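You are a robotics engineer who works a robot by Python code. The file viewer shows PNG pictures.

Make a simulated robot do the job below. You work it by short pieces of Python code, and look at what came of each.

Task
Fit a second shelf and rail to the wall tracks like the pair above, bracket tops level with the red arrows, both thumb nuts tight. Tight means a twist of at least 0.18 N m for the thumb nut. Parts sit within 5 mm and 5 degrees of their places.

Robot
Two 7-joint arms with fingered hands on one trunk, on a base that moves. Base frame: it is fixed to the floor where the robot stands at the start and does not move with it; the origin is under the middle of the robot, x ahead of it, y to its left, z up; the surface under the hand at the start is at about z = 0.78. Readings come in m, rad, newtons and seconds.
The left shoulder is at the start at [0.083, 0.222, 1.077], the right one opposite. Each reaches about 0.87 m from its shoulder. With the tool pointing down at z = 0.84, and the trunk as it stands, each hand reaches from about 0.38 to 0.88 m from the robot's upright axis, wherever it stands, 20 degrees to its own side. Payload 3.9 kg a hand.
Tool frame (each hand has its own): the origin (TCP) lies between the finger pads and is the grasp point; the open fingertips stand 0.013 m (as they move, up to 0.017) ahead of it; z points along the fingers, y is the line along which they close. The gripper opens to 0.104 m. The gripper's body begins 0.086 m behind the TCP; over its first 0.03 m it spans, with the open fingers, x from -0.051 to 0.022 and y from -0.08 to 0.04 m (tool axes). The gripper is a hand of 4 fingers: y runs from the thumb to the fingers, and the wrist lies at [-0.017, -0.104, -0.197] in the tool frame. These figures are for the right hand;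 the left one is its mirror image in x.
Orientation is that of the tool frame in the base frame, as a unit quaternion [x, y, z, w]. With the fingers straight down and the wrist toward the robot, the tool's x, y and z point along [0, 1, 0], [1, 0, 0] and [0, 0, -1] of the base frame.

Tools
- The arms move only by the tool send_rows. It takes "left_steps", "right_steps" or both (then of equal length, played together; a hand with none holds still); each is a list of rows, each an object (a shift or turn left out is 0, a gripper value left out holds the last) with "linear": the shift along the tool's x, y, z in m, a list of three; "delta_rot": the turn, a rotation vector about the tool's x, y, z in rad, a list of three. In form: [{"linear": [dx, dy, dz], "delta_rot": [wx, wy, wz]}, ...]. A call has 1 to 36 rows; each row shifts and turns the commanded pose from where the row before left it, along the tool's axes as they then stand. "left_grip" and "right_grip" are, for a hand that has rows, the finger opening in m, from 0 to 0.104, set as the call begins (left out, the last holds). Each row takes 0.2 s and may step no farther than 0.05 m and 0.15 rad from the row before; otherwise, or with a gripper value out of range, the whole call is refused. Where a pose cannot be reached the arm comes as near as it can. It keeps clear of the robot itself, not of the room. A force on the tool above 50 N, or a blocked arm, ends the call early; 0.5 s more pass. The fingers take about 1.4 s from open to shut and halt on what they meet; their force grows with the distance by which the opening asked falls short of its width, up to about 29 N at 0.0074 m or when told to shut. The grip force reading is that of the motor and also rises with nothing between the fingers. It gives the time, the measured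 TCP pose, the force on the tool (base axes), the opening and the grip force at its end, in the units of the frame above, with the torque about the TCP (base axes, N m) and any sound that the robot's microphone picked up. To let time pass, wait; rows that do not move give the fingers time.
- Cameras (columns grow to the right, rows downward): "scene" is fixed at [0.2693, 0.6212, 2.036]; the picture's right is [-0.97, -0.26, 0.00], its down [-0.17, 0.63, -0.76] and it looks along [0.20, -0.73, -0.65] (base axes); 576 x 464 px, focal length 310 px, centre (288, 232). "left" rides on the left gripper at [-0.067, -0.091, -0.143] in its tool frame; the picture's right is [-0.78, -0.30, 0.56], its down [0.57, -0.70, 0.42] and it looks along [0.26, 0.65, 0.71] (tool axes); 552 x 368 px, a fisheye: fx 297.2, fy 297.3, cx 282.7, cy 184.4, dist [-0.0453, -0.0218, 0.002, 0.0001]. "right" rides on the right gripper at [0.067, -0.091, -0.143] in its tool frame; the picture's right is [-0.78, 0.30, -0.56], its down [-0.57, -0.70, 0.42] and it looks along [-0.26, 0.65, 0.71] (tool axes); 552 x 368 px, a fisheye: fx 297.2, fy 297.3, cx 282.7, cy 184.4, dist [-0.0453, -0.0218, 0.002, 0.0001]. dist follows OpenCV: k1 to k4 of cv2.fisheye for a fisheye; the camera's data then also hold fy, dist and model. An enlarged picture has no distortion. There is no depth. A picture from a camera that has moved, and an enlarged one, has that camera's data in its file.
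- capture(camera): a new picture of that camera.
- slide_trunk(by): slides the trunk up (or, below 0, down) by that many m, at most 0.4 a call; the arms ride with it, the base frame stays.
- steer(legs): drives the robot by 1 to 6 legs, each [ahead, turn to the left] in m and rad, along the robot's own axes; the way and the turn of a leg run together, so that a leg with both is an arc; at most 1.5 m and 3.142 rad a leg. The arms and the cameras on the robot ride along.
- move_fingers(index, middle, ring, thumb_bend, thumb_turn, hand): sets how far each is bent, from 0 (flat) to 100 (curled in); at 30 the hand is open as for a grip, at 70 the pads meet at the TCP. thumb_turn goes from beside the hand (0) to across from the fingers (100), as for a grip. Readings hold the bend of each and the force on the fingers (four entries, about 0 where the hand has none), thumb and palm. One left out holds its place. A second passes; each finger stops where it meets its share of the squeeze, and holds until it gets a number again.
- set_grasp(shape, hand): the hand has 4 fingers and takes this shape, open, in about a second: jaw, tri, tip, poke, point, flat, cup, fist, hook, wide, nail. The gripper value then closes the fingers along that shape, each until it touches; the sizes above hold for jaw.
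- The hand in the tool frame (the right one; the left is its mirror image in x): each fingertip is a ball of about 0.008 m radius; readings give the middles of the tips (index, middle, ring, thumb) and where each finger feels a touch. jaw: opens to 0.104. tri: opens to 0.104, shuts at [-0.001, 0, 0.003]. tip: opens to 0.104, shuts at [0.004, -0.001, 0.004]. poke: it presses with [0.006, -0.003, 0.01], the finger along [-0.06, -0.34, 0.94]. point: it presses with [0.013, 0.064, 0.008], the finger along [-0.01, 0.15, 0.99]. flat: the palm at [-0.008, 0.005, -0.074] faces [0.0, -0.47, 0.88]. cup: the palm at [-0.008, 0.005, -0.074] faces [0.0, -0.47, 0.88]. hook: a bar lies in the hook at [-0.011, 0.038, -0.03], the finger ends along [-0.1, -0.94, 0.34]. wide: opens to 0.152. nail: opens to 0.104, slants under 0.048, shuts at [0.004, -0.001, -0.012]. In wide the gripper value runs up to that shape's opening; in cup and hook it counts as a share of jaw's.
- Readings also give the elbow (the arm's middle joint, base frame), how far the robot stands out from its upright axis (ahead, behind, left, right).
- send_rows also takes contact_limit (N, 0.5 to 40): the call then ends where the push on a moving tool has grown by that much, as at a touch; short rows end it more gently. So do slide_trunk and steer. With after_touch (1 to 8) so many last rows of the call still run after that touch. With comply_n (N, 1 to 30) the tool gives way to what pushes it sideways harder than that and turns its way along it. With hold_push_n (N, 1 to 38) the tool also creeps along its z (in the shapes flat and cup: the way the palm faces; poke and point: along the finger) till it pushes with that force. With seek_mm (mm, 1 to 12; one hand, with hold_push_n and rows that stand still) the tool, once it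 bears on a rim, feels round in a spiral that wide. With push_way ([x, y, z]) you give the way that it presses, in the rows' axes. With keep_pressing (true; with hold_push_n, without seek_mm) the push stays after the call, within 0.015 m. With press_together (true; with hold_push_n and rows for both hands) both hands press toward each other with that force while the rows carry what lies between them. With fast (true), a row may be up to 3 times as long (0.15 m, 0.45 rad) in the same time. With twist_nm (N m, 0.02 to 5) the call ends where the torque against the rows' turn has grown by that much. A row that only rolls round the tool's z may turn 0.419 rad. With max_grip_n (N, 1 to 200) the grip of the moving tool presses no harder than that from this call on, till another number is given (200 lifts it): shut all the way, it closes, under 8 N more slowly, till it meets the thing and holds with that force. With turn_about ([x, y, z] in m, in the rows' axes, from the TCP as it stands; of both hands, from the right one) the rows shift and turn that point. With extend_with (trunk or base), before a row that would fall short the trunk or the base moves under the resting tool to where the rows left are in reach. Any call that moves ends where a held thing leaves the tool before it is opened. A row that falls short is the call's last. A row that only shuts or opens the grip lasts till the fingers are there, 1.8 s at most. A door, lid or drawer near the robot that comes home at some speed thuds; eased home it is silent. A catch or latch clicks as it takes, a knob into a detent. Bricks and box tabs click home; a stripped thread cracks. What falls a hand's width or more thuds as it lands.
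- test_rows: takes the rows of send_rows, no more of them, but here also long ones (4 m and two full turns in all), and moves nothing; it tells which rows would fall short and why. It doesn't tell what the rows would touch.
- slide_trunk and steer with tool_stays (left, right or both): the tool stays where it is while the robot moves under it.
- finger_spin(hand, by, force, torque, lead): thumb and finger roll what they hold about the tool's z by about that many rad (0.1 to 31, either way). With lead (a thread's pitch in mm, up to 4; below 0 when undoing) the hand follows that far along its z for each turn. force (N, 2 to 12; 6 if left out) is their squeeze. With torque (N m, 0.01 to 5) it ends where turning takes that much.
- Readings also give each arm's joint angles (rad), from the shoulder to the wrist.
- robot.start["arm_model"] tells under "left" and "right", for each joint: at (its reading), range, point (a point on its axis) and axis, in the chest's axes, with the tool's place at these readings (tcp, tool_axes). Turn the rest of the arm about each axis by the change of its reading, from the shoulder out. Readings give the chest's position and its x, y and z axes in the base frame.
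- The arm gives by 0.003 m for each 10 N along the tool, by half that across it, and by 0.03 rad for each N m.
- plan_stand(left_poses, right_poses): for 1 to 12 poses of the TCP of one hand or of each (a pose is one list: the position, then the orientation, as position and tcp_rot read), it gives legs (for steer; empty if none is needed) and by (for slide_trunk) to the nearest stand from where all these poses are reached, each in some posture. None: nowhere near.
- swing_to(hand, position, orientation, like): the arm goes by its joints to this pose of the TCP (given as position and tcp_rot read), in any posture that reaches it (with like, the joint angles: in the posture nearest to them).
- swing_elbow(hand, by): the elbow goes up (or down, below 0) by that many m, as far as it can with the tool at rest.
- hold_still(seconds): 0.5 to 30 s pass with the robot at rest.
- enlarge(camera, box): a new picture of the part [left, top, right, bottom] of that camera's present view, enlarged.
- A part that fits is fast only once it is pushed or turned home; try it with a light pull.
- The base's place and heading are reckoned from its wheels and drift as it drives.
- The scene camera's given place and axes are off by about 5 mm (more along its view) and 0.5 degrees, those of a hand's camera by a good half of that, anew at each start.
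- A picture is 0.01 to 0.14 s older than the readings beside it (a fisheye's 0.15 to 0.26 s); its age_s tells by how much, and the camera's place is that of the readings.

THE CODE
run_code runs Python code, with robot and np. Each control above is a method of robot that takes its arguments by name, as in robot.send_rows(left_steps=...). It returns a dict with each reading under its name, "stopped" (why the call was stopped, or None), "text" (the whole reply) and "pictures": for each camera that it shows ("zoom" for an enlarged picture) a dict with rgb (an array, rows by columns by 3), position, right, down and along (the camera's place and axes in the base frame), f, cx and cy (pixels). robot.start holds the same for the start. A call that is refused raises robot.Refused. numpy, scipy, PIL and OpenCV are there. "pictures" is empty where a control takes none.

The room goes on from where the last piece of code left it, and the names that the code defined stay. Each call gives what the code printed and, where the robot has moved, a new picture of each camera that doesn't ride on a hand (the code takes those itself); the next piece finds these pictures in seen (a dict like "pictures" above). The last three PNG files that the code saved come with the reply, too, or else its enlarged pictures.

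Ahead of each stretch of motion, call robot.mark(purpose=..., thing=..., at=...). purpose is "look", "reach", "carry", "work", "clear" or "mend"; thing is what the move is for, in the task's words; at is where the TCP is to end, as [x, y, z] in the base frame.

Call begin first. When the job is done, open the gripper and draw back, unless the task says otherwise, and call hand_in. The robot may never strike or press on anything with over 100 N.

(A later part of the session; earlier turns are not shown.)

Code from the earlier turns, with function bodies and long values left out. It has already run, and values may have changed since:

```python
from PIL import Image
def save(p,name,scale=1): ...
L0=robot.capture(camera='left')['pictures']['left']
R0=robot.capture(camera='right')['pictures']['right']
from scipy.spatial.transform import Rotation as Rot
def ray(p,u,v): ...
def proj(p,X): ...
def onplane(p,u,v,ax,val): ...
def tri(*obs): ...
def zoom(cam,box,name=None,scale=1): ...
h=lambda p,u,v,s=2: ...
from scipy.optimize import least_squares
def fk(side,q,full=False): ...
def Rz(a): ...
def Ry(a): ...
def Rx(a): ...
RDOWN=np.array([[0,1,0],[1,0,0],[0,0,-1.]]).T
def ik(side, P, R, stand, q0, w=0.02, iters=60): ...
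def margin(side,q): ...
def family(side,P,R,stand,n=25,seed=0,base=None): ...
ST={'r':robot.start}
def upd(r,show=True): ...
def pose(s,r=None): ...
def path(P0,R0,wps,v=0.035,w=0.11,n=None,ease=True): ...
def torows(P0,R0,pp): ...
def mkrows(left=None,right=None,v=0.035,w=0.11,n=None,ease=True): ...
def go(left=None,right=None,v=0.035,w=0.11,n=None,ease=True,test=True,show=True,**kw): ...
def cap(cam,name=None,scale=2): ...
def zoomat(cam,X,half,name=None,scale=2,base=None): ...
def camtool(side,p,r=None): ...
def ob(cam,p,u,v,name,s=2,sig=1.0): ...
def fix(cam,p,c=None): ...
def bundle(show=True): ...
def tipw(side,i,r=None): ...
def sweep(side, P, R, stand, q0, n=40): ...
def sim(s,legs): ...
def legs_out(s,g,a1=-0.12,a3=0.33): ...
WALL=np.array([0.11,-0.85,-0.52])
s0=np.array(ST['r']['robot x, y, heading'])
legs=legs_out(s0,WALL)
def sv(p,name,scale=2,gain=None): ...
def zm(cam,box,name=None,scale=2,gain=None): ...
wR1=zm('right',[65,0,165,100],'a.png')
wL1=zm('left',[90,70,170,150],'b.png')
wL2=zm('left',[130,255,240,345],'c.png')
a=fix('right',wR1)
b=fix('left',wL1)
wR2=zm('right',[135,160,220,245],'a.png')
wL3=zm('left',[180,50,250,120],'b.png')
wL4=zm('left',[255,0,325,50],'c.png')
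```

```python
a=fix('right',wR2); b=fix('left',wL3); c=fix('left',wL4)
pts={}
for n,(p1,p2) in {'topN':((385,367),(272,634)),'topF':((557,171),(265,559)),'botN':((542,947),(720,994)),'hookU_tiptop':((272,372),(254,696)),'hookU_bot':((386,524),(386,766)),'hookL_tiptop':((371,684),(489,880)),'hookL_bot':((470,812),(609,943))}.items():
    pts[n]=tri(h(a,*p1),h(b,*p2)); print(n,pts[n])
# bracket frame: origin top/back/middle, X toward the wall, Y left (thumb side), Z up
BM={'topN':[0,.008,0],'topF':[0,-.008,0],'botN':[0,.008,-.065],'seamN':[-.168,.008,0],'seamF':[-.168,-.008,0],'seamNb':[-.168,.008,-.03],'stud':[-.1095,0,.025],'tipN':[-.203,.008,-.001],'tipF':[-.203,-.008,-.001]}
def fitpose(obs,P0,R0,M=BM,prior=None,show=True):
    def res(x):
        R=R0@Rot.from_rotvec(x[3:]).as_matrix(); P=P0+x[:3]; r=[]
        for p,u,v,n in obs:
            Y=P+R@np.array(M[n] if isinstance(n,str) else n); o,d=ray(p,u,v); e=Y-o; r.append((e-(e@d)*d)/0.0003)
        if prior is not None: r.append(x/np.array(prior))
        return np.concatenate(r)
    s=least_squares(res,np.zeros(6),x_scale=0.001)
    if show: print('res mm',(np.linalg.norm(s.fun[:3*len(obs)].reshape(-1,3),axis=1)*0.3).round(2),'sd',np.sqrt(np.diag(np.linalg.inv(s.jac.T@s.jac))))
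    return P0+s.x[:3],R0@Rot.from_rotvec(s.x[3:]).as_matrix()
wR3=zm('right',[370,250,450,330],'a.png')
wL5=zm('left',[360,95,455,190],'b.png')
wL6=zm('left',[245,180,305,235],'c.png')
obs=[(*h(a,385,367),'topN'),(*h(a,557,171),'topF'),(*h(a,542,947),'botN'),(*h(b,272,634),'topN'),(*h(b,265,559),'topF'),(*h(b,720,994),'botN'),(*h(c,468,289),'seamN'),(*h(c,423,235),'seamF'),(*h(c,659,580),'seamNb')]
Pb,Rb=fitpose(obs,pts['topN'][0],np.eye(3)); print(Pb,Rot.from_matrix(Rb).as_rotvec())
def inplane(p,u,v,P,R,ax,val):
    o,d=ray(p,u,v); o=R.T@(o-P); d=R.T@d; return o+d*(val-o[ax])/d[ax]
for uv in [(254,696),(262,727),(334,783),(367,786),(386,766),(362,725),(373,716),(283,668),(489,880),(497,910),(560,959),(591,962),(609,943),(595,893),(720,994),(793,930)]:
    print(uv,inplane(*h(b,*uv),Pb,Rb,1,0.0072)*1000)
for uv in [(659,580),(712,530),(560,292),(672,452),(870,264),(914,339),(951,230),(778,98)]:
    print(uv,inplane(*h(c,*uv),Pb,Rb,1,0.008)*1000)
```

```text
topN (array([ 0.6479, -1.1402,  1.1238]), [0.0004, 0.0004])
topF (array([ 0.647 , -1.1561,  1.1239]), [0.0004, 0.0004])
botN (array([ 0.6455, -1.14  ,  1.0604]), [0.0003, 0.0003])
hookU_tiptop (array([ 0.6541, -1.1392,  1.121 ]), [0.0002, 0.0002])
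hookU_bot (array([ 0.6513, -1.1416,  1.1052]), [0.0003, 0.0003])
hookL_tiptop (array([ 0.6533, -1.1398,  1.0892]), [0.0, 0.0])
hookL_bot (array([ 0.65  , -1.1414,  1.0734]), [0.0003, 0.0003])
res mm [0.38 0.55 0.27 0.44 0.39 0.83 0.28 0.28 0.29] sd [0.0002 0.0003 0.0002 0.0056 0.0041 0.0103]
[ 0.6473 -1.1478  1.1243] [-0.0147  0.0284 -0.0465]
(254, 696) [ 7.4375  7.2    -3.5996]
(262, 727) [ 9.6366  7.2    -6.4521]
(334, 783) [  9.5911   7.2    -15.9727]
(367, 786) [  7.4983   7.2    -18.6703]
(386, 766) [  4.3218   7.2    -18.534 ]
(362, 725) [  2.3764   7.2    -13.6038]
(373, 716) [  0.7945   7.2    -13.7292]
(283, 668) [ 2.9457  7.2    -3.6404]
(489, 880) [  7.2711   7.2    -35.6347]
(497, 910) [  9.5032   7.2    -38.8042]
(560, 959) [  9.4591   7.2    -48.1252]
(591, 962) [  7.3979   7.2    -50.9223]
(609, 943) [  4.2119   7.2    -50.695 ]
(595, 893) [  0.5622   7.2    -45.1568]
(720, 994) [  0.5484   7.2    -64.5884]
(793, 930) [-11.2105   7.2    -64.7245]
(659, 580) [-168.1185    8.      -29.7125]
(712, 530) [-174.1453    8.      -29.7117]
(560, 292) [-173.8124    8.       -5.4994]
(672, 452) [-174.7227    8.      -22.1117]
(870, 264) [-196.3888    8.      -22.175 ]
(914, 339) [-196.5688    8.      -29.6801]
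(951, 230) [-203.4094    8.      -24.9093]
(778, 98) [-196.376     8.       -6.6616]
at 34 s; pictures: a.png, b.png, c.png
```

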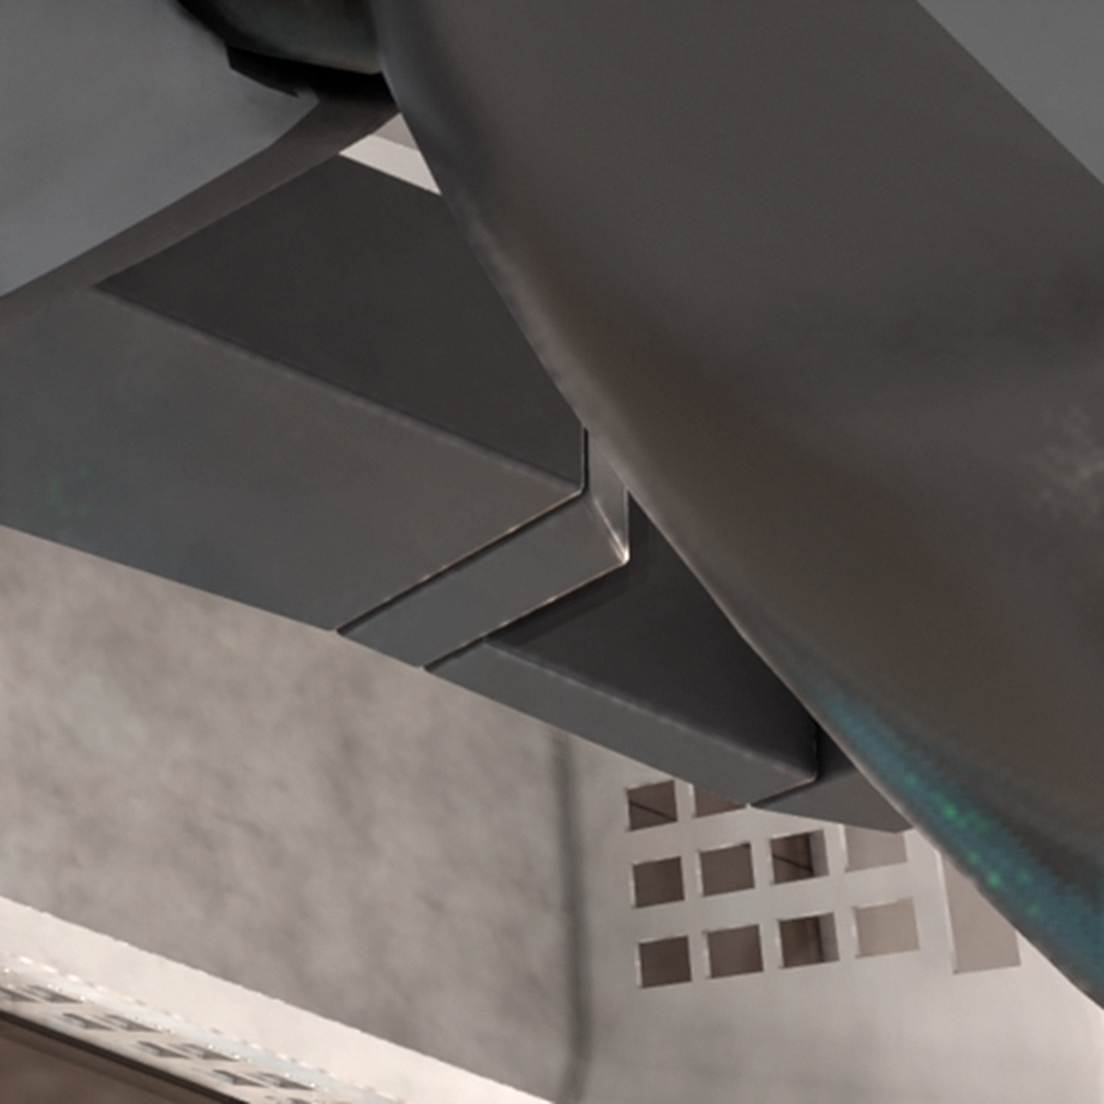

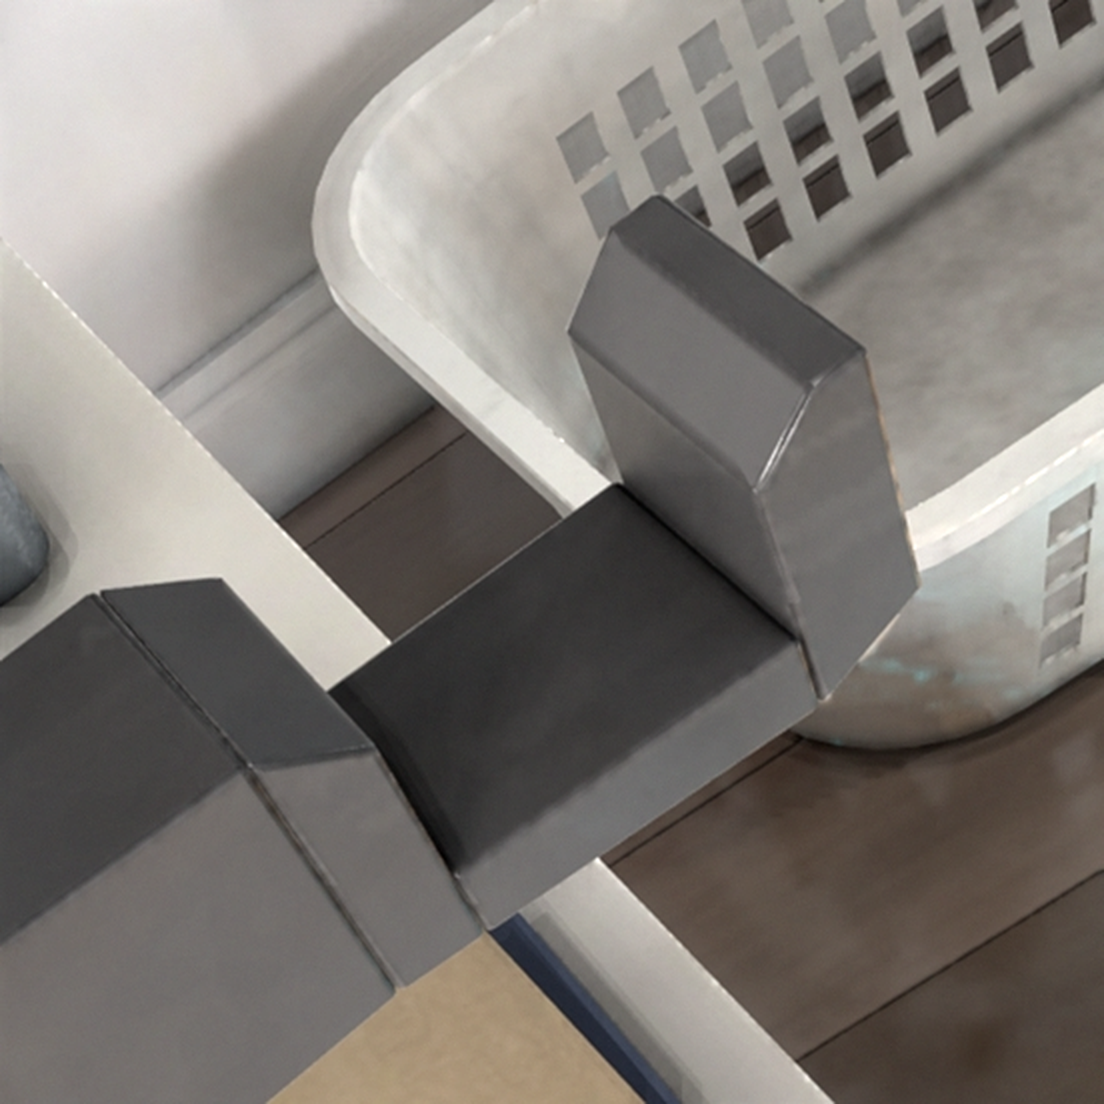

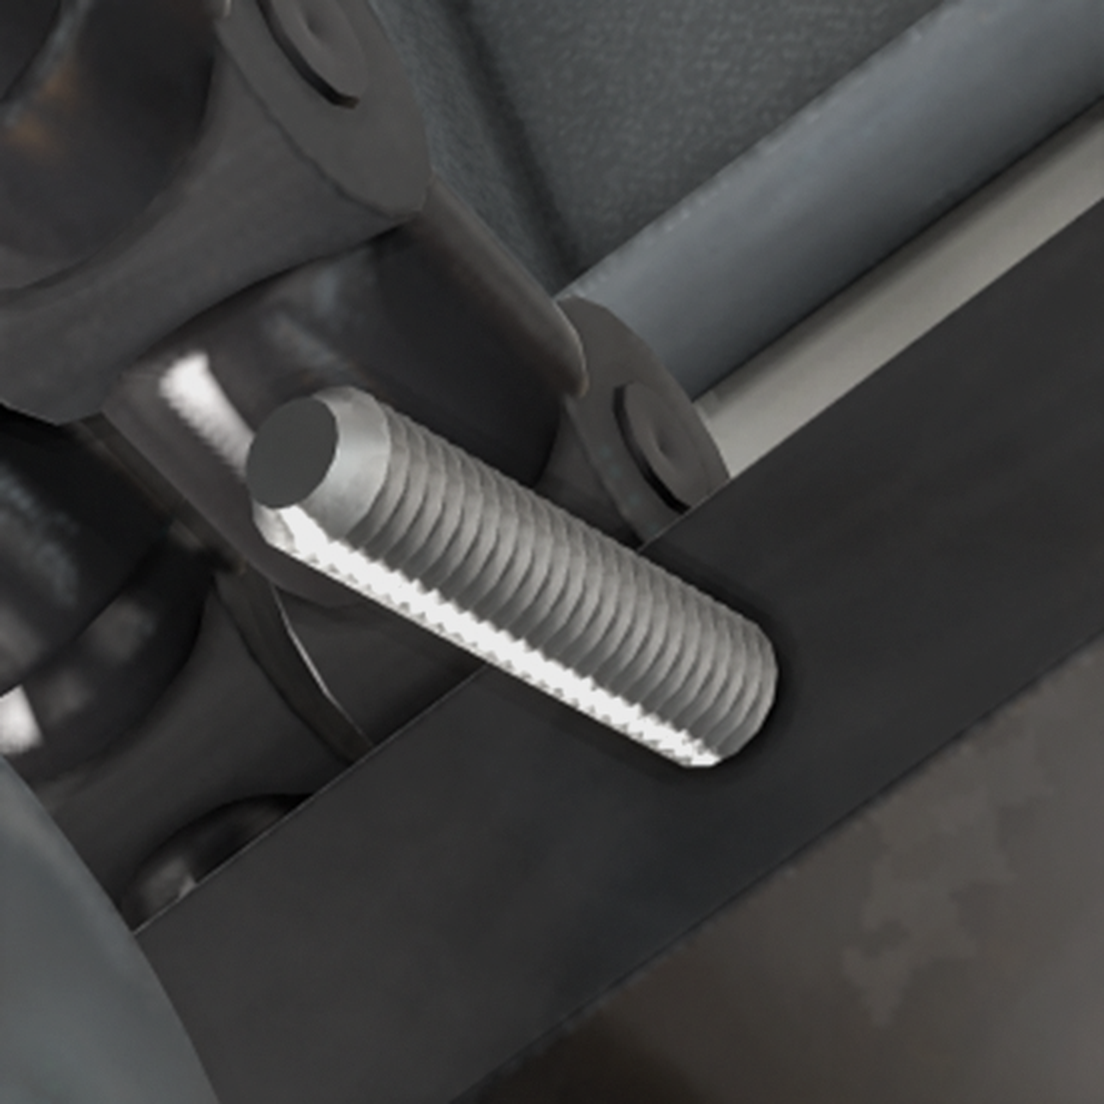

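```python
BM['botN']=[0,.008,-.064]; BM['seamNb']=[-.168,.008,-.0295]; BM['botN2']=[-.0115,.008,-.064]
BM['crB']=[-.196,.008,-.0295]; BM['crA']=[-.174,.008,-.0295]
d=fix('right',wR3)
obs=[(*h(a,385,367),'topN'),(*h(a,557,171),'topF'),(*h(a,542,947),'botN'),(*h(b,272,634),'topN'),(*h(b,265,559),'topF'),(*h(b,720,994),'botN'),(*h(c,468,289),'seamN'),(*h(c,423,235),'seamF'),(*h(c,659,580),'seamNb'),(*h(d,584,490),'seamN'),(*h(d,337,632),'seamNb'),(*h(d,425,668),'crA')]
PbR,RbR=fitpose(obs,Pb,Rb); print(PbR,Rot.from_matrix(RbR).as_rotvec())
def campose(side,p):
    # tool pose from the (unrounded) camera data
    B=Rot.from_matrix(np.array([p['right'],p['down'],p['along']]).T).as_matrix(); R=B@CT[side][1].T
    return np.array(p['position'])-R@CT[side][0],R
CT={}
for s,p in (('left',L0),('right',R0)):
    P,R=np.array(robot.start[s+'_position']),RDOWN
    B=Rot.from_matrix(np.array([p['right'],p['down'],p['along']]).T).as_matrix(); CT[s]=(R.T@(p['position']-P),R.T@B)
for s,p in (('left',wL2),('right',wR2)):
    P,R=campose(s,p); print(s,P-pose(s)[0],Rot.from_matrix(R.T@pose(s)[1]).as_rotvec())
P,R=pose('right'); HB={'right':(R.T@(PbR-P),R.T@RbR)}; print(HB['right'][0])
e=fix('left',wL2); f=fix('left',wL5); g=fix('left',wL6)
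obs=[(*h(e,484,414),'topF'),(*h(e,492,591),'topN'),(*h(e,1022,617),'botN'),(*h(f,98,593),'seamF'),(*h(f,249,765),'seamN'),(*h(f,399,991),'seamNb'),(*h(f,488,931),'crA'),(*h(f,821,701),'crB'),(*h(g,291,452),'stud')]
PbL,RbL=fitpose(obs,pose('left')[0]+[0.088,0,0.018],np.eye(3)); print(PbL,Rot.from_matrix(RbL).as_rotvec())
print('tips',inplane(*h(f,661,194),PbL,RbL,1,-0.008),inplane(*h(f,864,350),PbL,RbL,1,0.008))
P,R=pose('left'); HB['left']=(R.T@(PbL-P),R.T@RbL); print(HB['left'][0])
for x in (0.772,0.777,0.782):
    print(x,[onplane(*h(e,u,v),0,x) for u,v in [(346,407),(472,426),(349,293),(471,316),(550,333)]])
```

```text
res mm [0.51 0.26 0.19 0.34 0.56 0.63 0.62 0.67 0.46 0.65 0.77 0.81] sd [0.0001 0.0003 0.0002 0.0051 0.0018 0.0021]
[ 0.6472 -1.1477  1.1243] [-0.0037  0.0394 -0.0699]
left [-0.0001 -0.0011  0.0006] [ 0.0012  0.0026 -0.0034]
right [ 0.0024  0.0009 -0.0018] [-0.0015 -0.0015  0.0006]
[0.0821 0.0034 0.0225]
res mm [0.27 0.11 0.15 0.43 0.2  0.05 0.1  0.16 0.24] sd [0.0001 0.0002 0.0002 0.0048 0.0027 0.0021]
[ 0.6868 -0.8447  1.1462] [-0.0286  0.0262  0.0066]
tips [-0.2031 -0.008  -0.0026] [-0.2027  0.008  -0.0017]
[ 0.0903 -0.0009 -0.0168]
0.772 [array([ 0.772 , -0.9021,  1.1018]), array([ 0.772 , -0.9023,  1.0831]), array([ 0.772 , -0.9181,  1.102 ]), array([ 0.772 , -0.9184,  1.0831]), array([ 0.772 , -0.9182,  1.07  ])]
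0.777 [array([ 0.777 , -0.9051,  1.0984]), array([ 0.777 , -0.9053,  1.0793]), array([ 0.777 , -0.9215,  1.0986]), array([ 0.777 , -0.9217,  1.0794]), array([ 0.777 , -0.9215,  1.0659])]
0.782 [array([ 0.782 , -0.9081,  1.095 ]), array([ 0.782 , -0.9083,  1.0755]), array([ 0.782 , -0.9248,  1.0952]), array([ 0.782 , -0.925 ,  1.0756]), array([ 0.782 , -0.9249,  1.0619])]
at 34 s; pictures: none, as the robot has not moved
```

```python
r=robot.capture(camera='right'); print([k for k in r.keys()])
if 'right_position' in r: upd(r)
P,R=campose('right',wR2); HB['right']=(R.T@(PbR-P),R.T@RbR@Rz(0.008))
P,R=campose('left',wL2); HB['left']=(R.T@(PbL-P),R.T@RbL)
def tool4(side,Pb,Rb):
    R=Rb@HB[side][1].T; return np.array(Pb)-R@HB[side][0],R
RW=Rz(0.005)
tR=tool4('right',[0.7765-0.024,-1.2553,1.166],RW); tL=tool4('left',[0.774-0.028,-0.912,1.166],RW)
print(tR[0],tL[0])
s=ST['r']['robot x, y, heading']; stand=(s[0],s[1],s[2],1.223)
for sd,t in (('right',tR),('left',tL)):
    q,e,W=ik(sd,t[0]+[0.024,0,0],t[1],stand,ST['r'][sd+'_joint angles']); print(sd,q.round(2),e,W[3],W[5])
a_=mkrows(left=[tL],right=[(tR[0]+[-0.03,0.015,0],tR[1]),tR],v=0.022); print(len(a_['left_steps']),robot.test_rows(**a_)['text'])
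```

```text
['stopped', 'text', 'taken', 'pictures']
[ 0.6712 -1.2549  1.1485] [ 0.6561 -0.9125  1.147 ]
right [ 1.7   0.72 -1.31  1.2  -2.1   1.47 -1.16] 7.713300132746515e-06 [ 0.2666 -1.2741  1.3136] [ 0.5886 -1.1559  1.3178]
left [ 0.67  1.1  -0.12  2.01  1.62 -1.59 -0.23] 3.725235095783323e-05 [ 0.5368 -0.5618  1.1532] [ 0.693  -0.8126  1.3462]
10 every row is in reach
left fingertips at the last pose, as now bent (base frame): [[0.647, -0.925, 1.144], [0.666, -0.927, 1.145], [0.686, -0.927, 1.148], [0.655, -0.901, 1.146]]
right fingertips at the last pose, as now bent (base frame): [[0.68, -1.266, 1.148], [0.663, -1.266, 1.14], [0.645, -1.267, 1.135], [0.671, -1.241, 1.145]]
at 34 s; pictures: scene
```

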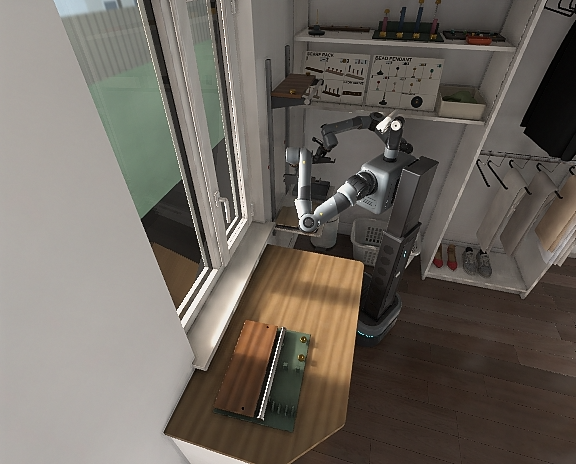

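```python
CUR={}
def pose(s,r=None):
    if r is None and s in CUR: return CUR[s]
    r=r or ST['r']; return np.array(r[s+'_position'],float),Rot.from_quat(r[s+'_tcp_rot']).as_matrix()
_upd=upd
def upd(r,show=True):
    CUR.clear(); return _upd(r,show)
CUR['left']=campose('left',wL2); CUR['right']=campose('right',wR2)
robot.mark(purpose='carry',thing='bracket',at=tR[0].tolist())
go(left=[tL],right=[(tR[0]+[-0.03,0.015,0],tR[1]),tR],v=0.02)
wR4=zm('right',[115,150,215,250],'a.png')
wL7=zm('left',[135,262,235,342],'b.png')
wL8=zoomat('left',[0.765,-1.255,1.145],32); sv(wL8,'c.png')
for s,p in (('left',wL7),('right',wR4)): print(s,campose(s,p)[0])
```

```text
stopped: None | clock 36.8 | base [0.1027, -0.8386, -0.533] chest [0.1057, -0.8383, 1.2237]
  left [0.6565, -0.9111, 1.1464] [1.0, -0.007, 0.014, -0.011] F [0.3, -0.5, -1.1] T [0.0, 0.01, 0.01] open 0.0122 gf 29.1 ff [17.0, 7.4, 2.7, 0.0, 27.2, 0.0]
     q [0.611, 1.073, -0.047, 2.11, 1.602, -1.618, -0.161] elbow [0.533, -0.5585, 1.1405]
  right [0.6701, -1.2555, 1.1492] [0.974, 0.024, 0.225, -0.006] F [-1.0, 0.4, -1.4] T [0.0, 0.01, -0.01] open 0.0094 gf 28.9 ff [16.9, 8.9, 2.9, 0.1, 28.6, 0.0]
     q [1.691, 0.815, -1.309, 1.344, -2.089, 1.494, -1.122] elbow [0.246, -1.2925, 1.3184]
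  extra: ["left joints allow a turn about the tool's z of: [2.793, -2.967]", "right joints allow a turn about the tool's z of: [1.396, -1.396]"]
left [ 0.6558 -0.9109  1.1489]
right [ 0.671  -1.2552  1.1484]
at 37 s; pictures: scene, a.png, b.png, c.png
```

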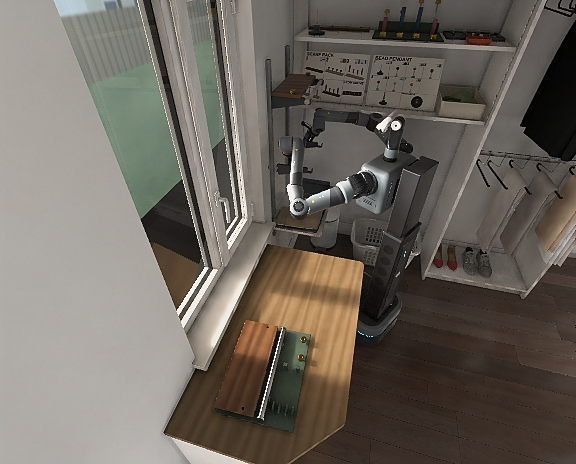

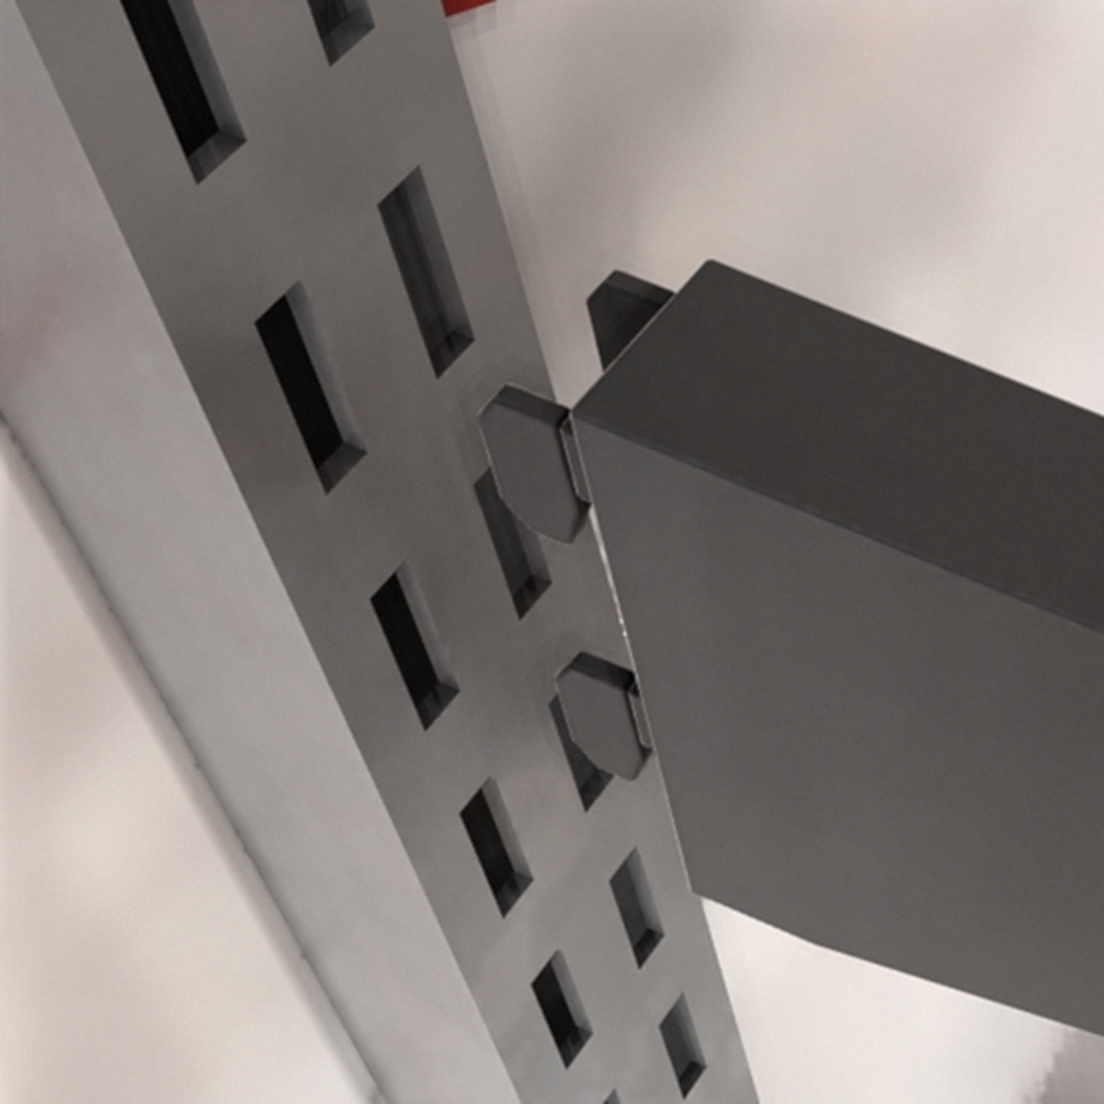

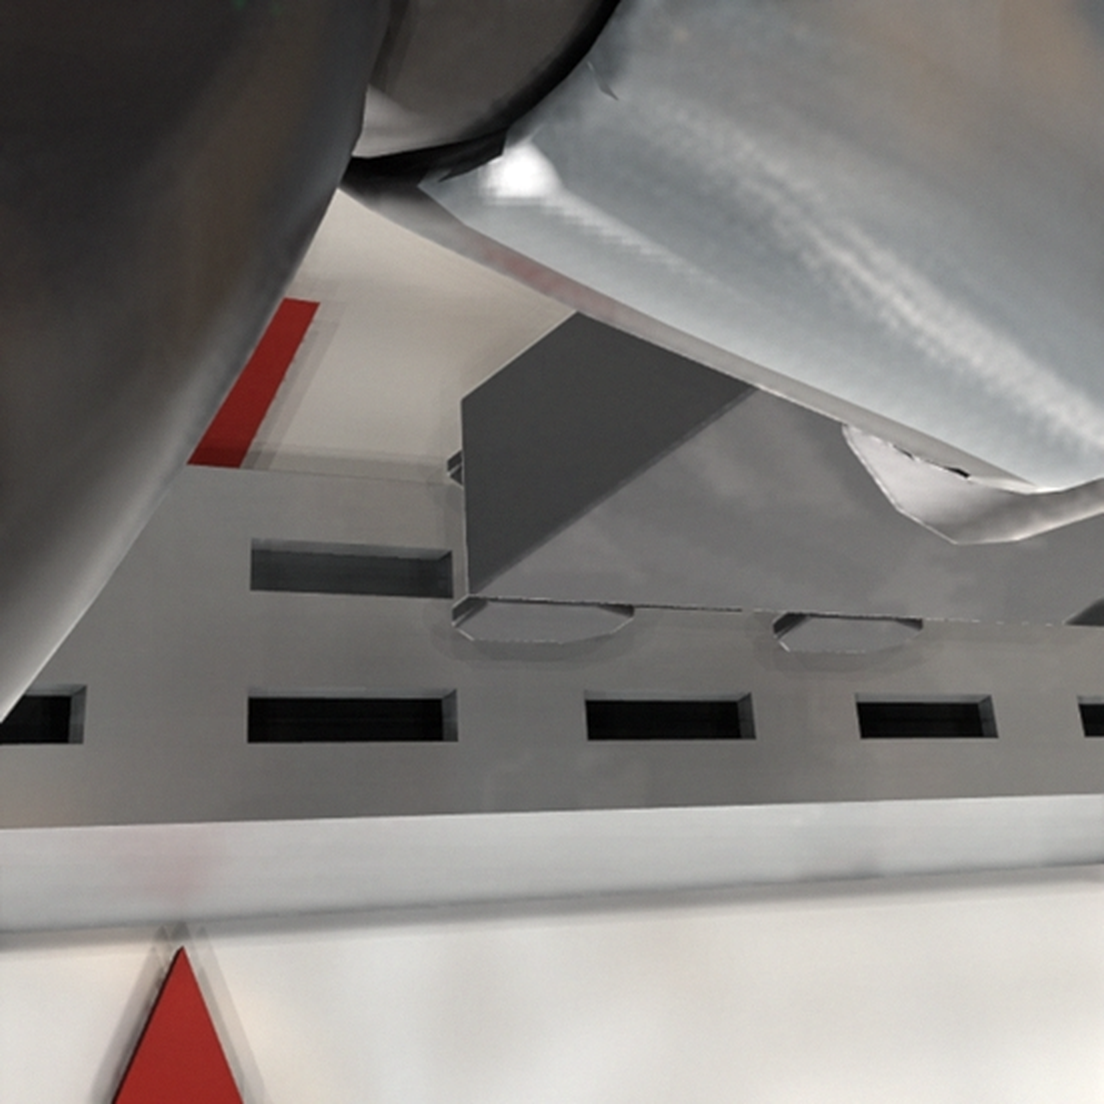

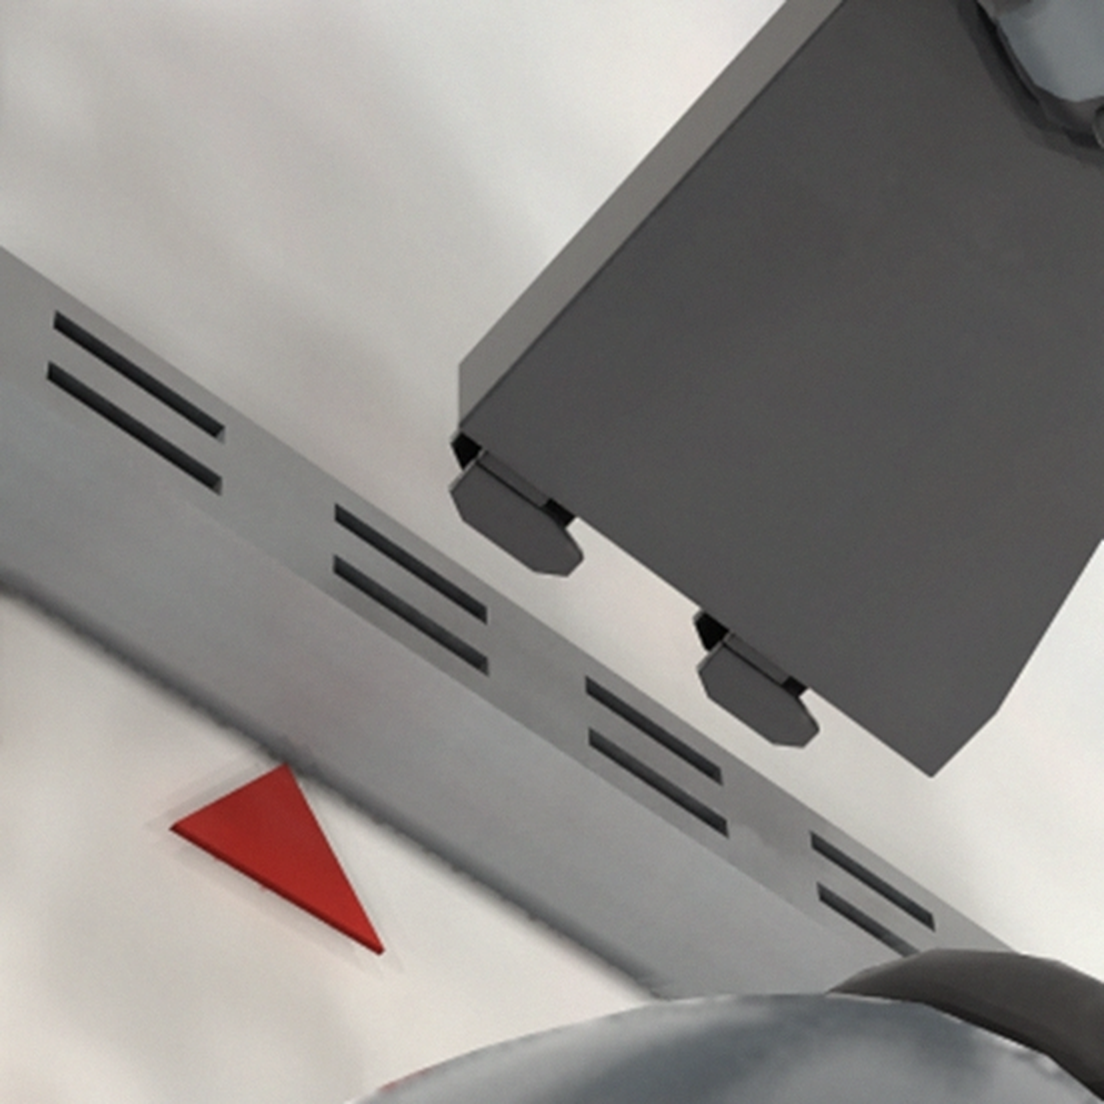

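```python
SW=0.00225; SH=0.019
def sl(row,col,corner):   # col +1 near (left, +y), -1 far ; corner 'TL','TR','BL','BR' (L = +y)
    return [0,col*0.006+(SW if corner[1]=='L' else -SW),-0.032*row+(SH if corner[0]=='T' else 0)]
a=fix('right',wR4); b=fix('left',wL8); e=fix('left',wL7)
print(proj(a,np.array([0.7765,-1.2553,1.146])+sl(0,1,'TL'))*2,proj(b,np.array([0.7765,-1.2553,1.146])+sl(0,1,'TL'))*2,proj(e,np.array([0.774,-0.912,1.146])+sl(0,1,'TL'))*2)
oa=[(*h(a,u,v),sl(*k)) for (u,v),k in [((255,322),(0,1,'TL')),((301,281),(0,1,'TR')),((327,493),(0,1,'BL')),((366,452),(0,1,'BR')),((378,206),(0,-1,'TL')),((419,166),(0,-1,'TR')),((438,378),(0,-1,'BL')),((473,340),(0,-1,'BR')),
 ((197,184),(-1,1,'BL')),((246,140),(-1,1,'BR')),((331,66),(-1,-1,'BL')),((374,26),(-1,-1,'BR')),((370,599),(1,1,'TL')),((426,731),(1,1,'BL')),((459,690),(1,1,'BR')),((520,620),(1,-1,'BL')),((551,582),(1,-1,'BR')),((504,918),(2,1,'BL')),((567,1068),(3,1,'BL')),((663,935),(3,-1,'BR'))]]
ob_=[(*h(b,u,v),sl(*k)) for (u,v),k in [((333,572),(0,1,'TL')),((334,503),(0,-1,'TR')),((488,675),(0,1,'BL')),((486,606),(0,-1,'BR')),((47,379),(-1,1,'TL')),((56,311),(-1,-1,'TR')),((220,495),(-1,1,'BL')),((225,426),(-1,-1,'BR')),((589,745),(1,1,'TL')),((585,676),(1,-1,'TR')),((728,836),(1,1,'BL')),((720,768),(1,-1,'BR'))]]
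pri=[1,1,1,0.004,0.004,0.02]
Pt,Rt=fitpose(oa+ob_,np.array([0.7765,-1.2553,1.146]),np.eye(3),prior=pri); print('track R both',Pt,Rot.from_matrix(Rt).as_rotvec())
Pt1,Rt1=fitpose(oa,np.array([0.7765,-1.2553,1.146]),np.eye(3),prior=pri); print('track R own',Pt1,Rot.from_matrix(Rt1).as_rotvec())
d=fix('right',zoom('right',[370,250,450,330]))
obs=[(*h(a,571,412),'topN'),(*h(a,709,259),'topF'),(*h(a,692,890),'botN'),(*h(b,461,429),'topN'),(*h(b,459,364),'topF'),(*h(b,932,777),'botN'),(*h(d,584,490),'seamN'),(*h(d,337,632),'seamNb'),(*h(d,425,668),'crA')]
Pb,Rb=fitpose(obs,np.array([0.7525,-1.2553,1.166]),np.eye(3)); print('bracket R',Pb,Rot.from_matrix(Rb).as_rotvec(),'rel',Rt.T@(Pb-Pt),Rot.from_matrix(Rt.T@Rb).as_rotvec())
oe=[(*h(e,u,v),sl(*k)) for (u,v),k in [((247,743),(0,1,'TL')),((247,688),(0,1,'TR')),((458,742),(0,1,'BL')),((456,689),(0,1,'BR')),((250,590),(0,-1,'TL')),((251,537),(0,-1,'TR')),((453,598),(0,-1,'BL')),((452,550),(0,-1,'BR')),((83,744),(-1,1,'BL')),((87,685),(-1,1,'BR')),((586,741),(1,1,'TL')),((584,691),(1,1,'TR')),((756,739),(1,1,'BL')),((751,692),(1,1,'BR')),((860,739),(2,1,'TL')),((998,738),(2,1,'BL')),((990,695),(2,1,'BR'))]]
PtL,RtL=fitpose(oe,np.array([0.774,-0.912,1.146]),np.eye(3),prior=pri); print('track L',PtL,Rot.from_matrix(RtL).as_rotvec())
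P,R=campose('left',wL7); PbL=P+R@HB['left'][0]; RbL=R@HB['left'][1]; print('bracket L',PbL,Rot.from_matrix(RbL).as_rotvec(),'rel',RtL.T@(PbL-PtL),Rot.from_matrix(RtL.T@RbL).as_rotvec())
print(proj(e,PbL+RbL@BM['topF'])*2,proj(e,PbL+RbL@BM['topN'])*2,'seen (462,400) (468,596)')
print('arrow tip L',inplane(*h(e,182,945),PtL,RtL,0,0.0195))
```

```text
[241.505  300.7801] [354.449  599.2483] [272.7999 737.7546]
res mm [0.84 0.97 0.67 0.6  1.02 1.02 0.8  0.73 0.86 0.83 1.03 0.95 0.62 0.51 0.36 0.57 0.5  0.35 0.33 0.21 1.14 1.13 1.12 1.02 1.05 1.02 1.12 0.98 1.19
 1.1  1.1  1.11] sd [0.0001 0.0001 0.0001 0.0017 0.0016 0.0075]
track R both [ 0.7726 -1.2521  1.15  ] [-0.0069  0.0049  0.0106]
res mm [0.02 0.26 0.14 0.19 0.12 0.15 0.19 0.15 0.14 0.16 0.18 0.11 0.08 0.1  0.14 0.14 0.08 0.13 0.23 0.13] sd [0.0006 0.0005 0.0008 0.0024 0.0027 0.0099]
track R own [ 0.7733 -1.2533  1.1478] [-0.0027  0.0025  0.0028]
res mm [0.73 0.71 0.78 0.72 0.72 0.56 0.53 0.09 0.11] sd [0.0002 0.0003 0.0002 0.0054 0.0031 0.0025]
bracket R [ 0.7512 -1.2543  1.1686] [-0.001  -0.0142  0.0069] rel [-0.0215 -0.0021  0.0185] [ 0.0058 -0.0191 -0.0037]
res mm [0.03 0.24 0.03 0.1  0.06 0.03 0.15 0.09 0.03 0.17 0.11 0.14 0.16 0.07 0.12 0.16 0.01] sd [0.0008 0.0003 0.0006 0.0025 0.0036 0.0144]
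track L [ 0.7732 -0.9114  1.1488] [-0.0043  0.0022  0.0022]
bracket L [ 0.7457 -0.9103  1.1678] [-0.003   0.0001  0.0055] rel [-0.0276  0.001   0.019 ] [ 0.0013 -0.0021  0.0034]
[459.218  393.5967] [467.0713 594.594 ] seen (462,400) (468,596)
arrow tip L [0.0195 0.0158 0.0119]
at 37 s; pictures: 106_zoom.png
```

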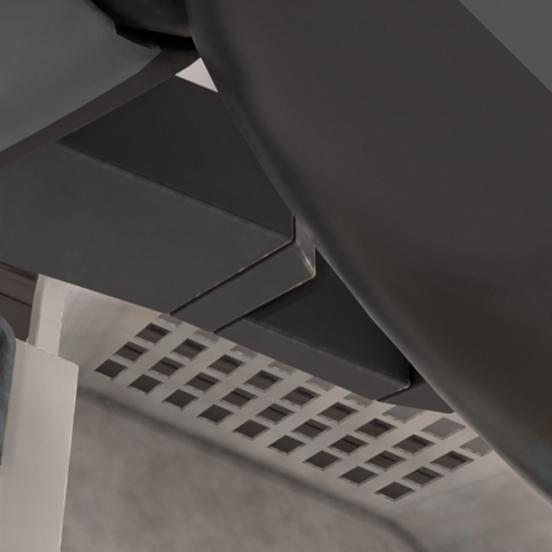

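```python
def joint(trk,brk,Pt,Rt,Pb,Rb,free,show=True):
    # trk/brk: lists of (pic,u,v,modelpoint); free: pictures sharing one unknown offset
    def res(x):
        T=Pt+x[:3]; RT=Rt@Rot.from_rotvec(x[3:6]).as_matrix(); B=Pb+x[6:9]; RB=Rb@Rot.from_rotvec(x[9:12]).as_matrix(); r=[]
        for lst,P,R in ((trk,T,RT),(brk,B,RB)):
            for p,u,v,n in lst:
                q=fix('left',p,x[12:]) if any(p is f for f in free) else p
                Y=P+R@np.array(BM[n] if isinstance(n,str) else n); o,d=ray(q,u,v); e=Y-o; r.append((e-(e@d)*d)/0.0002)
        r.append(x[12:]/np.array([.002]*3+[.004]*3)); r.append(x[3:6]/np.array([.004,.004,.01]))
        return np.concatenate(r)
    s=least_squares(res,np.zeros(18),x_scale=0.001); x=s.x
    T=Pt+x[:3]; RT=Rt@Rot.from_rotvec(x[3:6]).as_matrix(); B=Pb+x[6:9]; RB=Rb@Rot.from_rotvec(x[9:12]).as_matrix()
    if show: print('res',(np.linalg.norm(s.fun[:-9].reshape(-1,3),axis=1)*0.2).round(2),'cam',x[12:])
    print('track',T,'rel',RT.T@(B-T),Rot.from_matrix(RT.T@RB).as_rotvec())
    return T,RT,B,RB
TR,RTR,BR,RBR=joint(oa+ob_,obs,Pt1,np.eye(3),Pb,Rb,[b])
P,R=campose('right',wR4); print('from grip model',RTR.T@(P+R@HB['right'][0]-TR),Rot.from_matrix(RTR.T@R@HB['right'][1]).as_rotvec())
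for uv in [(479,416),(568,543),(555,679),(633,779),(586,299)]: print(inplane(*h(a,*uv),BR,RBR,0,0.0072)*1000, inplane(*h(a,*uv),BR,RBR,1,0.007)*1000)
```

```text
res [0.05 0.28 0.15 0.18 0.17 0.19 0.2  0.14 0.1  0.11 0.18 0.04 0.07 0.09 0.14 0.14 0.08 0.11 0.23 0.15 0.09 0.15 0.17 0.03 0.08 0.12 0.18 0.07 0.1
 0.28 0.23 0.06 0.23 0.27 0.3  0.31 0.16 0.13 0.14 0.11 0.17] cam [ 0.0008  0.0004  0.0012 -0.0009  0.0015  0.0027]
track [ 0.7732 -1.2532  1.148 ] rel [-0.0216 -0.0024  0.0185] [ 0.0115 -0.0048 -0.0046]
from grip model [-0.0208 -0.0024  0.0177] [ 0.0041 -0.0006  0.001 ]
[ 7.2     8.5435 -3.6382] [ 8.9257  7.     -6.3247]
[  7.2      4.2338 -23.2736] [  4.2601   7.     -18.0736]
[  7.2      8.955  -35.0263] [  9.3967   7.     -39.1905]
[  7.2      4.3842 -56.435 ] [  4.4152   7.     -50.5122]
[ 7.2    -3.0915 -3.372 ] [-2.6933  7.     12.0009]
at 37 s; pictures: none, as the robot has not moved
```

```python
def relrows(side,steps):
    P,R=pose(side); rows=[]
    for s in steps:
        d=np.array(s[:3],float); w=np.array(s[3:6],float) if len(s)>3 else np.zeros(3)
        rows.append({'linear':(R.T@d).tolist(),'delta_rot':(R.T@w).tolist()}); R=Rot.from_rotvec(w).as_matrix()@R
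    return rows
robot.mark(purpose='work',thing='bracket',at=(pose('right')[0]+[0.0216,0.0024,0.0015]).tolist())
r=upd(robot.send_rows(right_steps=relrows('right',[[0.004,0.0024,0.0015],[0.004,0,0]]+[[0.003,0,0]]*5),contact_limit=6))
wR5=zm('right',[115,150,215,250],'a.png')
wL9=zoomat('left',[0.765,-1.255,1.145],32); sv(wL9,'b.png')
```

```text
stopped: None | clock 38.5 | base [0.1026, -0.8386, -0.533] chest [0.1034, -0.8377, 1.2232]
  left [0.6542, -0.912, 1.147] [1.0, -0.007, 0.015, -0.01] F [0.5, -0.7, -1.8] T [0.0, 0.02, -0.02] open 0.0117 gf 29.0 ff [16.6, 6.4, 2.3, 0.0, 25.3, 0.0]
     q [0.609, 1.073, -0.047, 2.112, 1.602, -1.618, -0.161] elbow [0.5339, -0.5582, 1.1398]
  right [0.6902, -1.2531, 1.1515] [0.974, 0.024, 0.225, -0.006] F [-3.2, -0.1, -1.9] T [0.01, 0.03, -0.02] open 0.0094 gf 29.1 ff [16.9, 9.2, 2.8, 0.0, 28.8, 0.0]
     q [1.703, 0.74, -1.309, 1.23, -2.096, 1.48, -1.154] elbow [0.2631, -1.2761, 1.3159]
  extra: ["right joints allow a turn about the tool's z of: [1.047, -1.396]"]
at 39 s; pictures: scene, a.png, b.png
```

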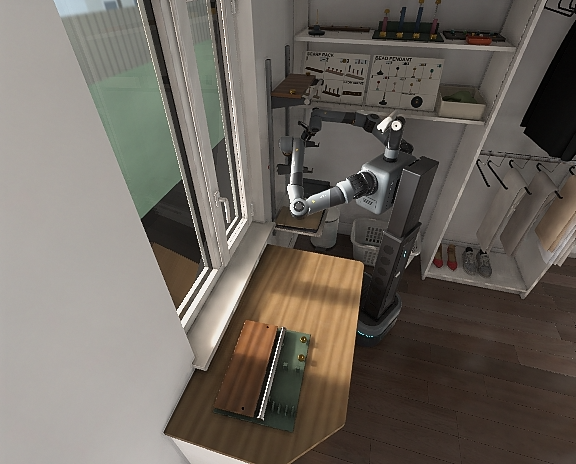

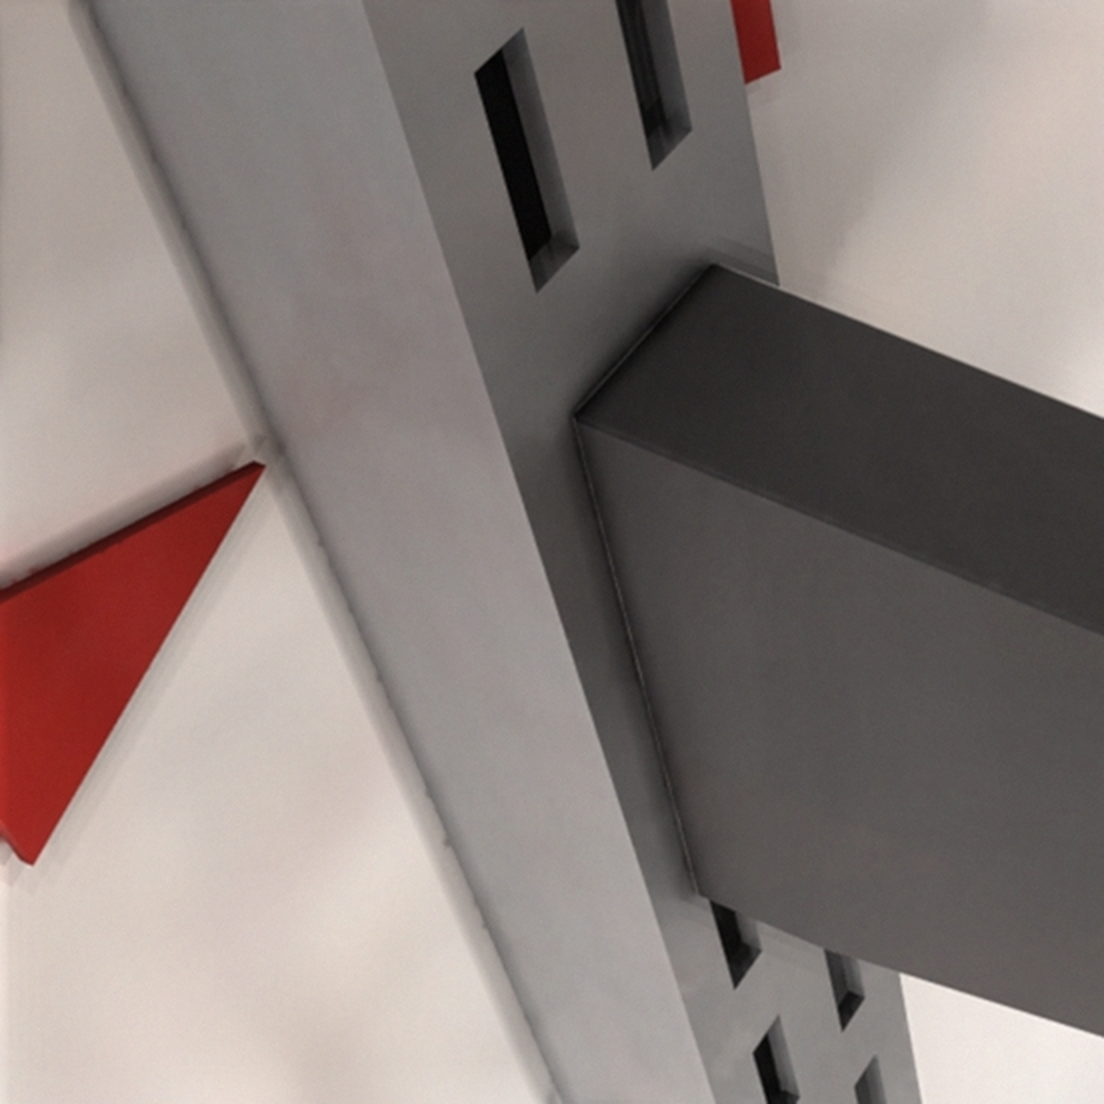

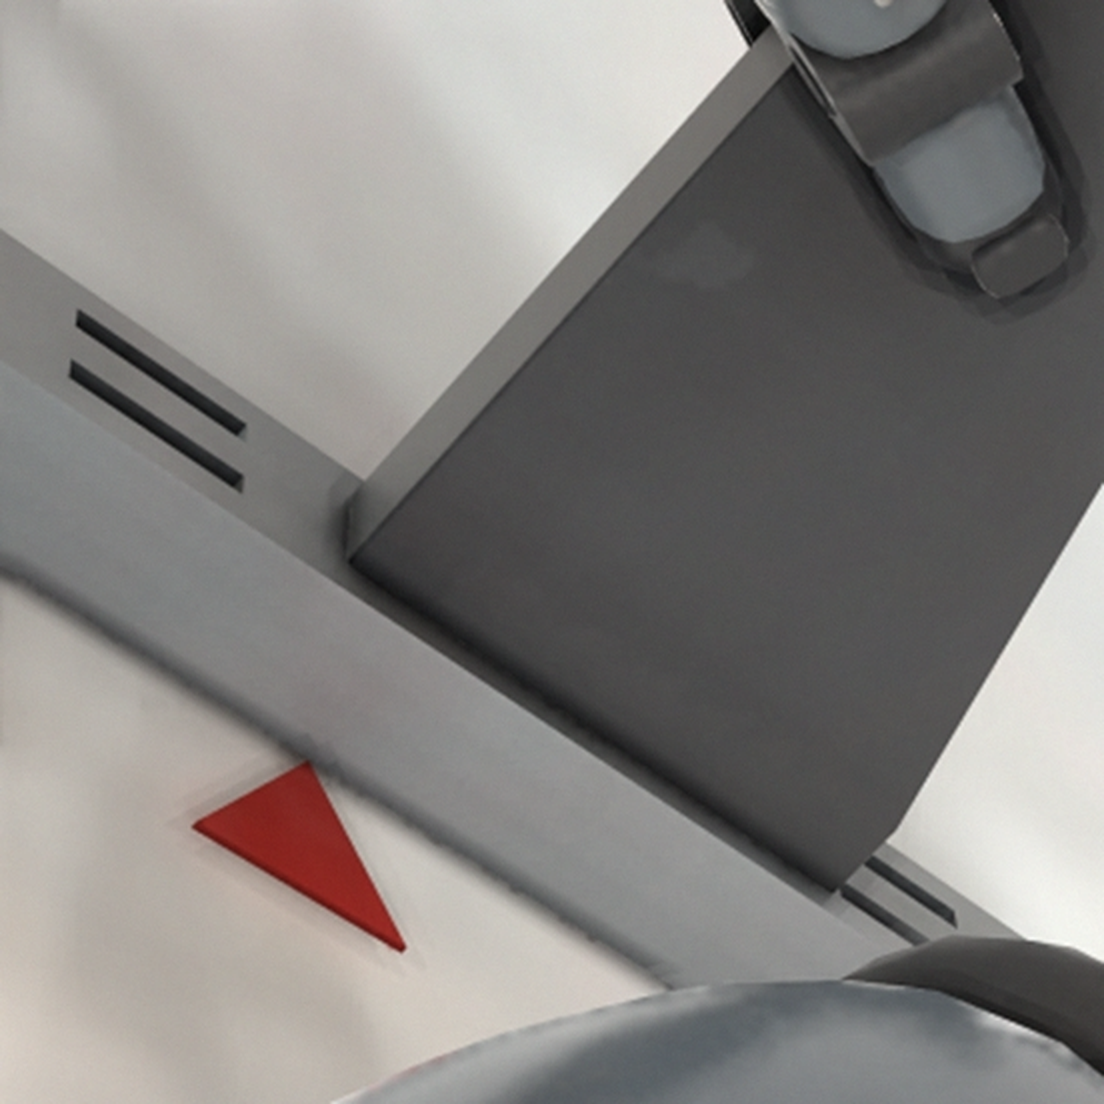

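```python
robot.mark(purpose='work',thing='bracket',at=(pose('right')[0]+[0,0,-0.008]).tolist())
r=upd(robot.send_rows(right_steps=relrows('right',[[0,0,-0.002]]*5),contact_limit=7))
wR6=zm('right',[115,150,215,250],'a.png')
wL10=zoomat('left',[0.765,-1.255,1.145],32); sv(wL10,'b.png')
```

```text
stopped: None | clock 40.0 | base [0.1026, -0.8386, -0.533] chest [0.1031, -0.8376, 1.2232]
  left [0.654, -0.9118, 1.1472] [1.0, -0.008, 0.015, -0.01] F [-0.3, 0.6, -2.4] T [-0.03, 0.0, 0.01] open 0.0117 gf 29.2 ff [16.6, 6.5, 2.9, 0.1, 26.2, 0.1]
     q [0.609, 1.073, -0.047, 2.112, 1.602, -1.616, -0.161] elbow [0.5339, -0.5582, 1.1398]
  right [0.6909, -1.2532, 1.1437] [0.974, 0.023, 0.225, -0.006] F [-6.1, -0.6, -0.2] T [0.02, 0.06, -0.04] open 0.0095 gf 29.1 ff [16.3, 9.3, 3.0, 0.0, 29.0, 0.0]
     q [1.691, 0.738, -1.316, 1.237, -2.103, 1.47, -1.145] elbow [0.2649, -1.2786, 1.3113]
  extra: ["right joints allow a turn about the tool's z of: [1.047, -1.396]"]
at 40 s; pictures: scene, a.png, b.png
```

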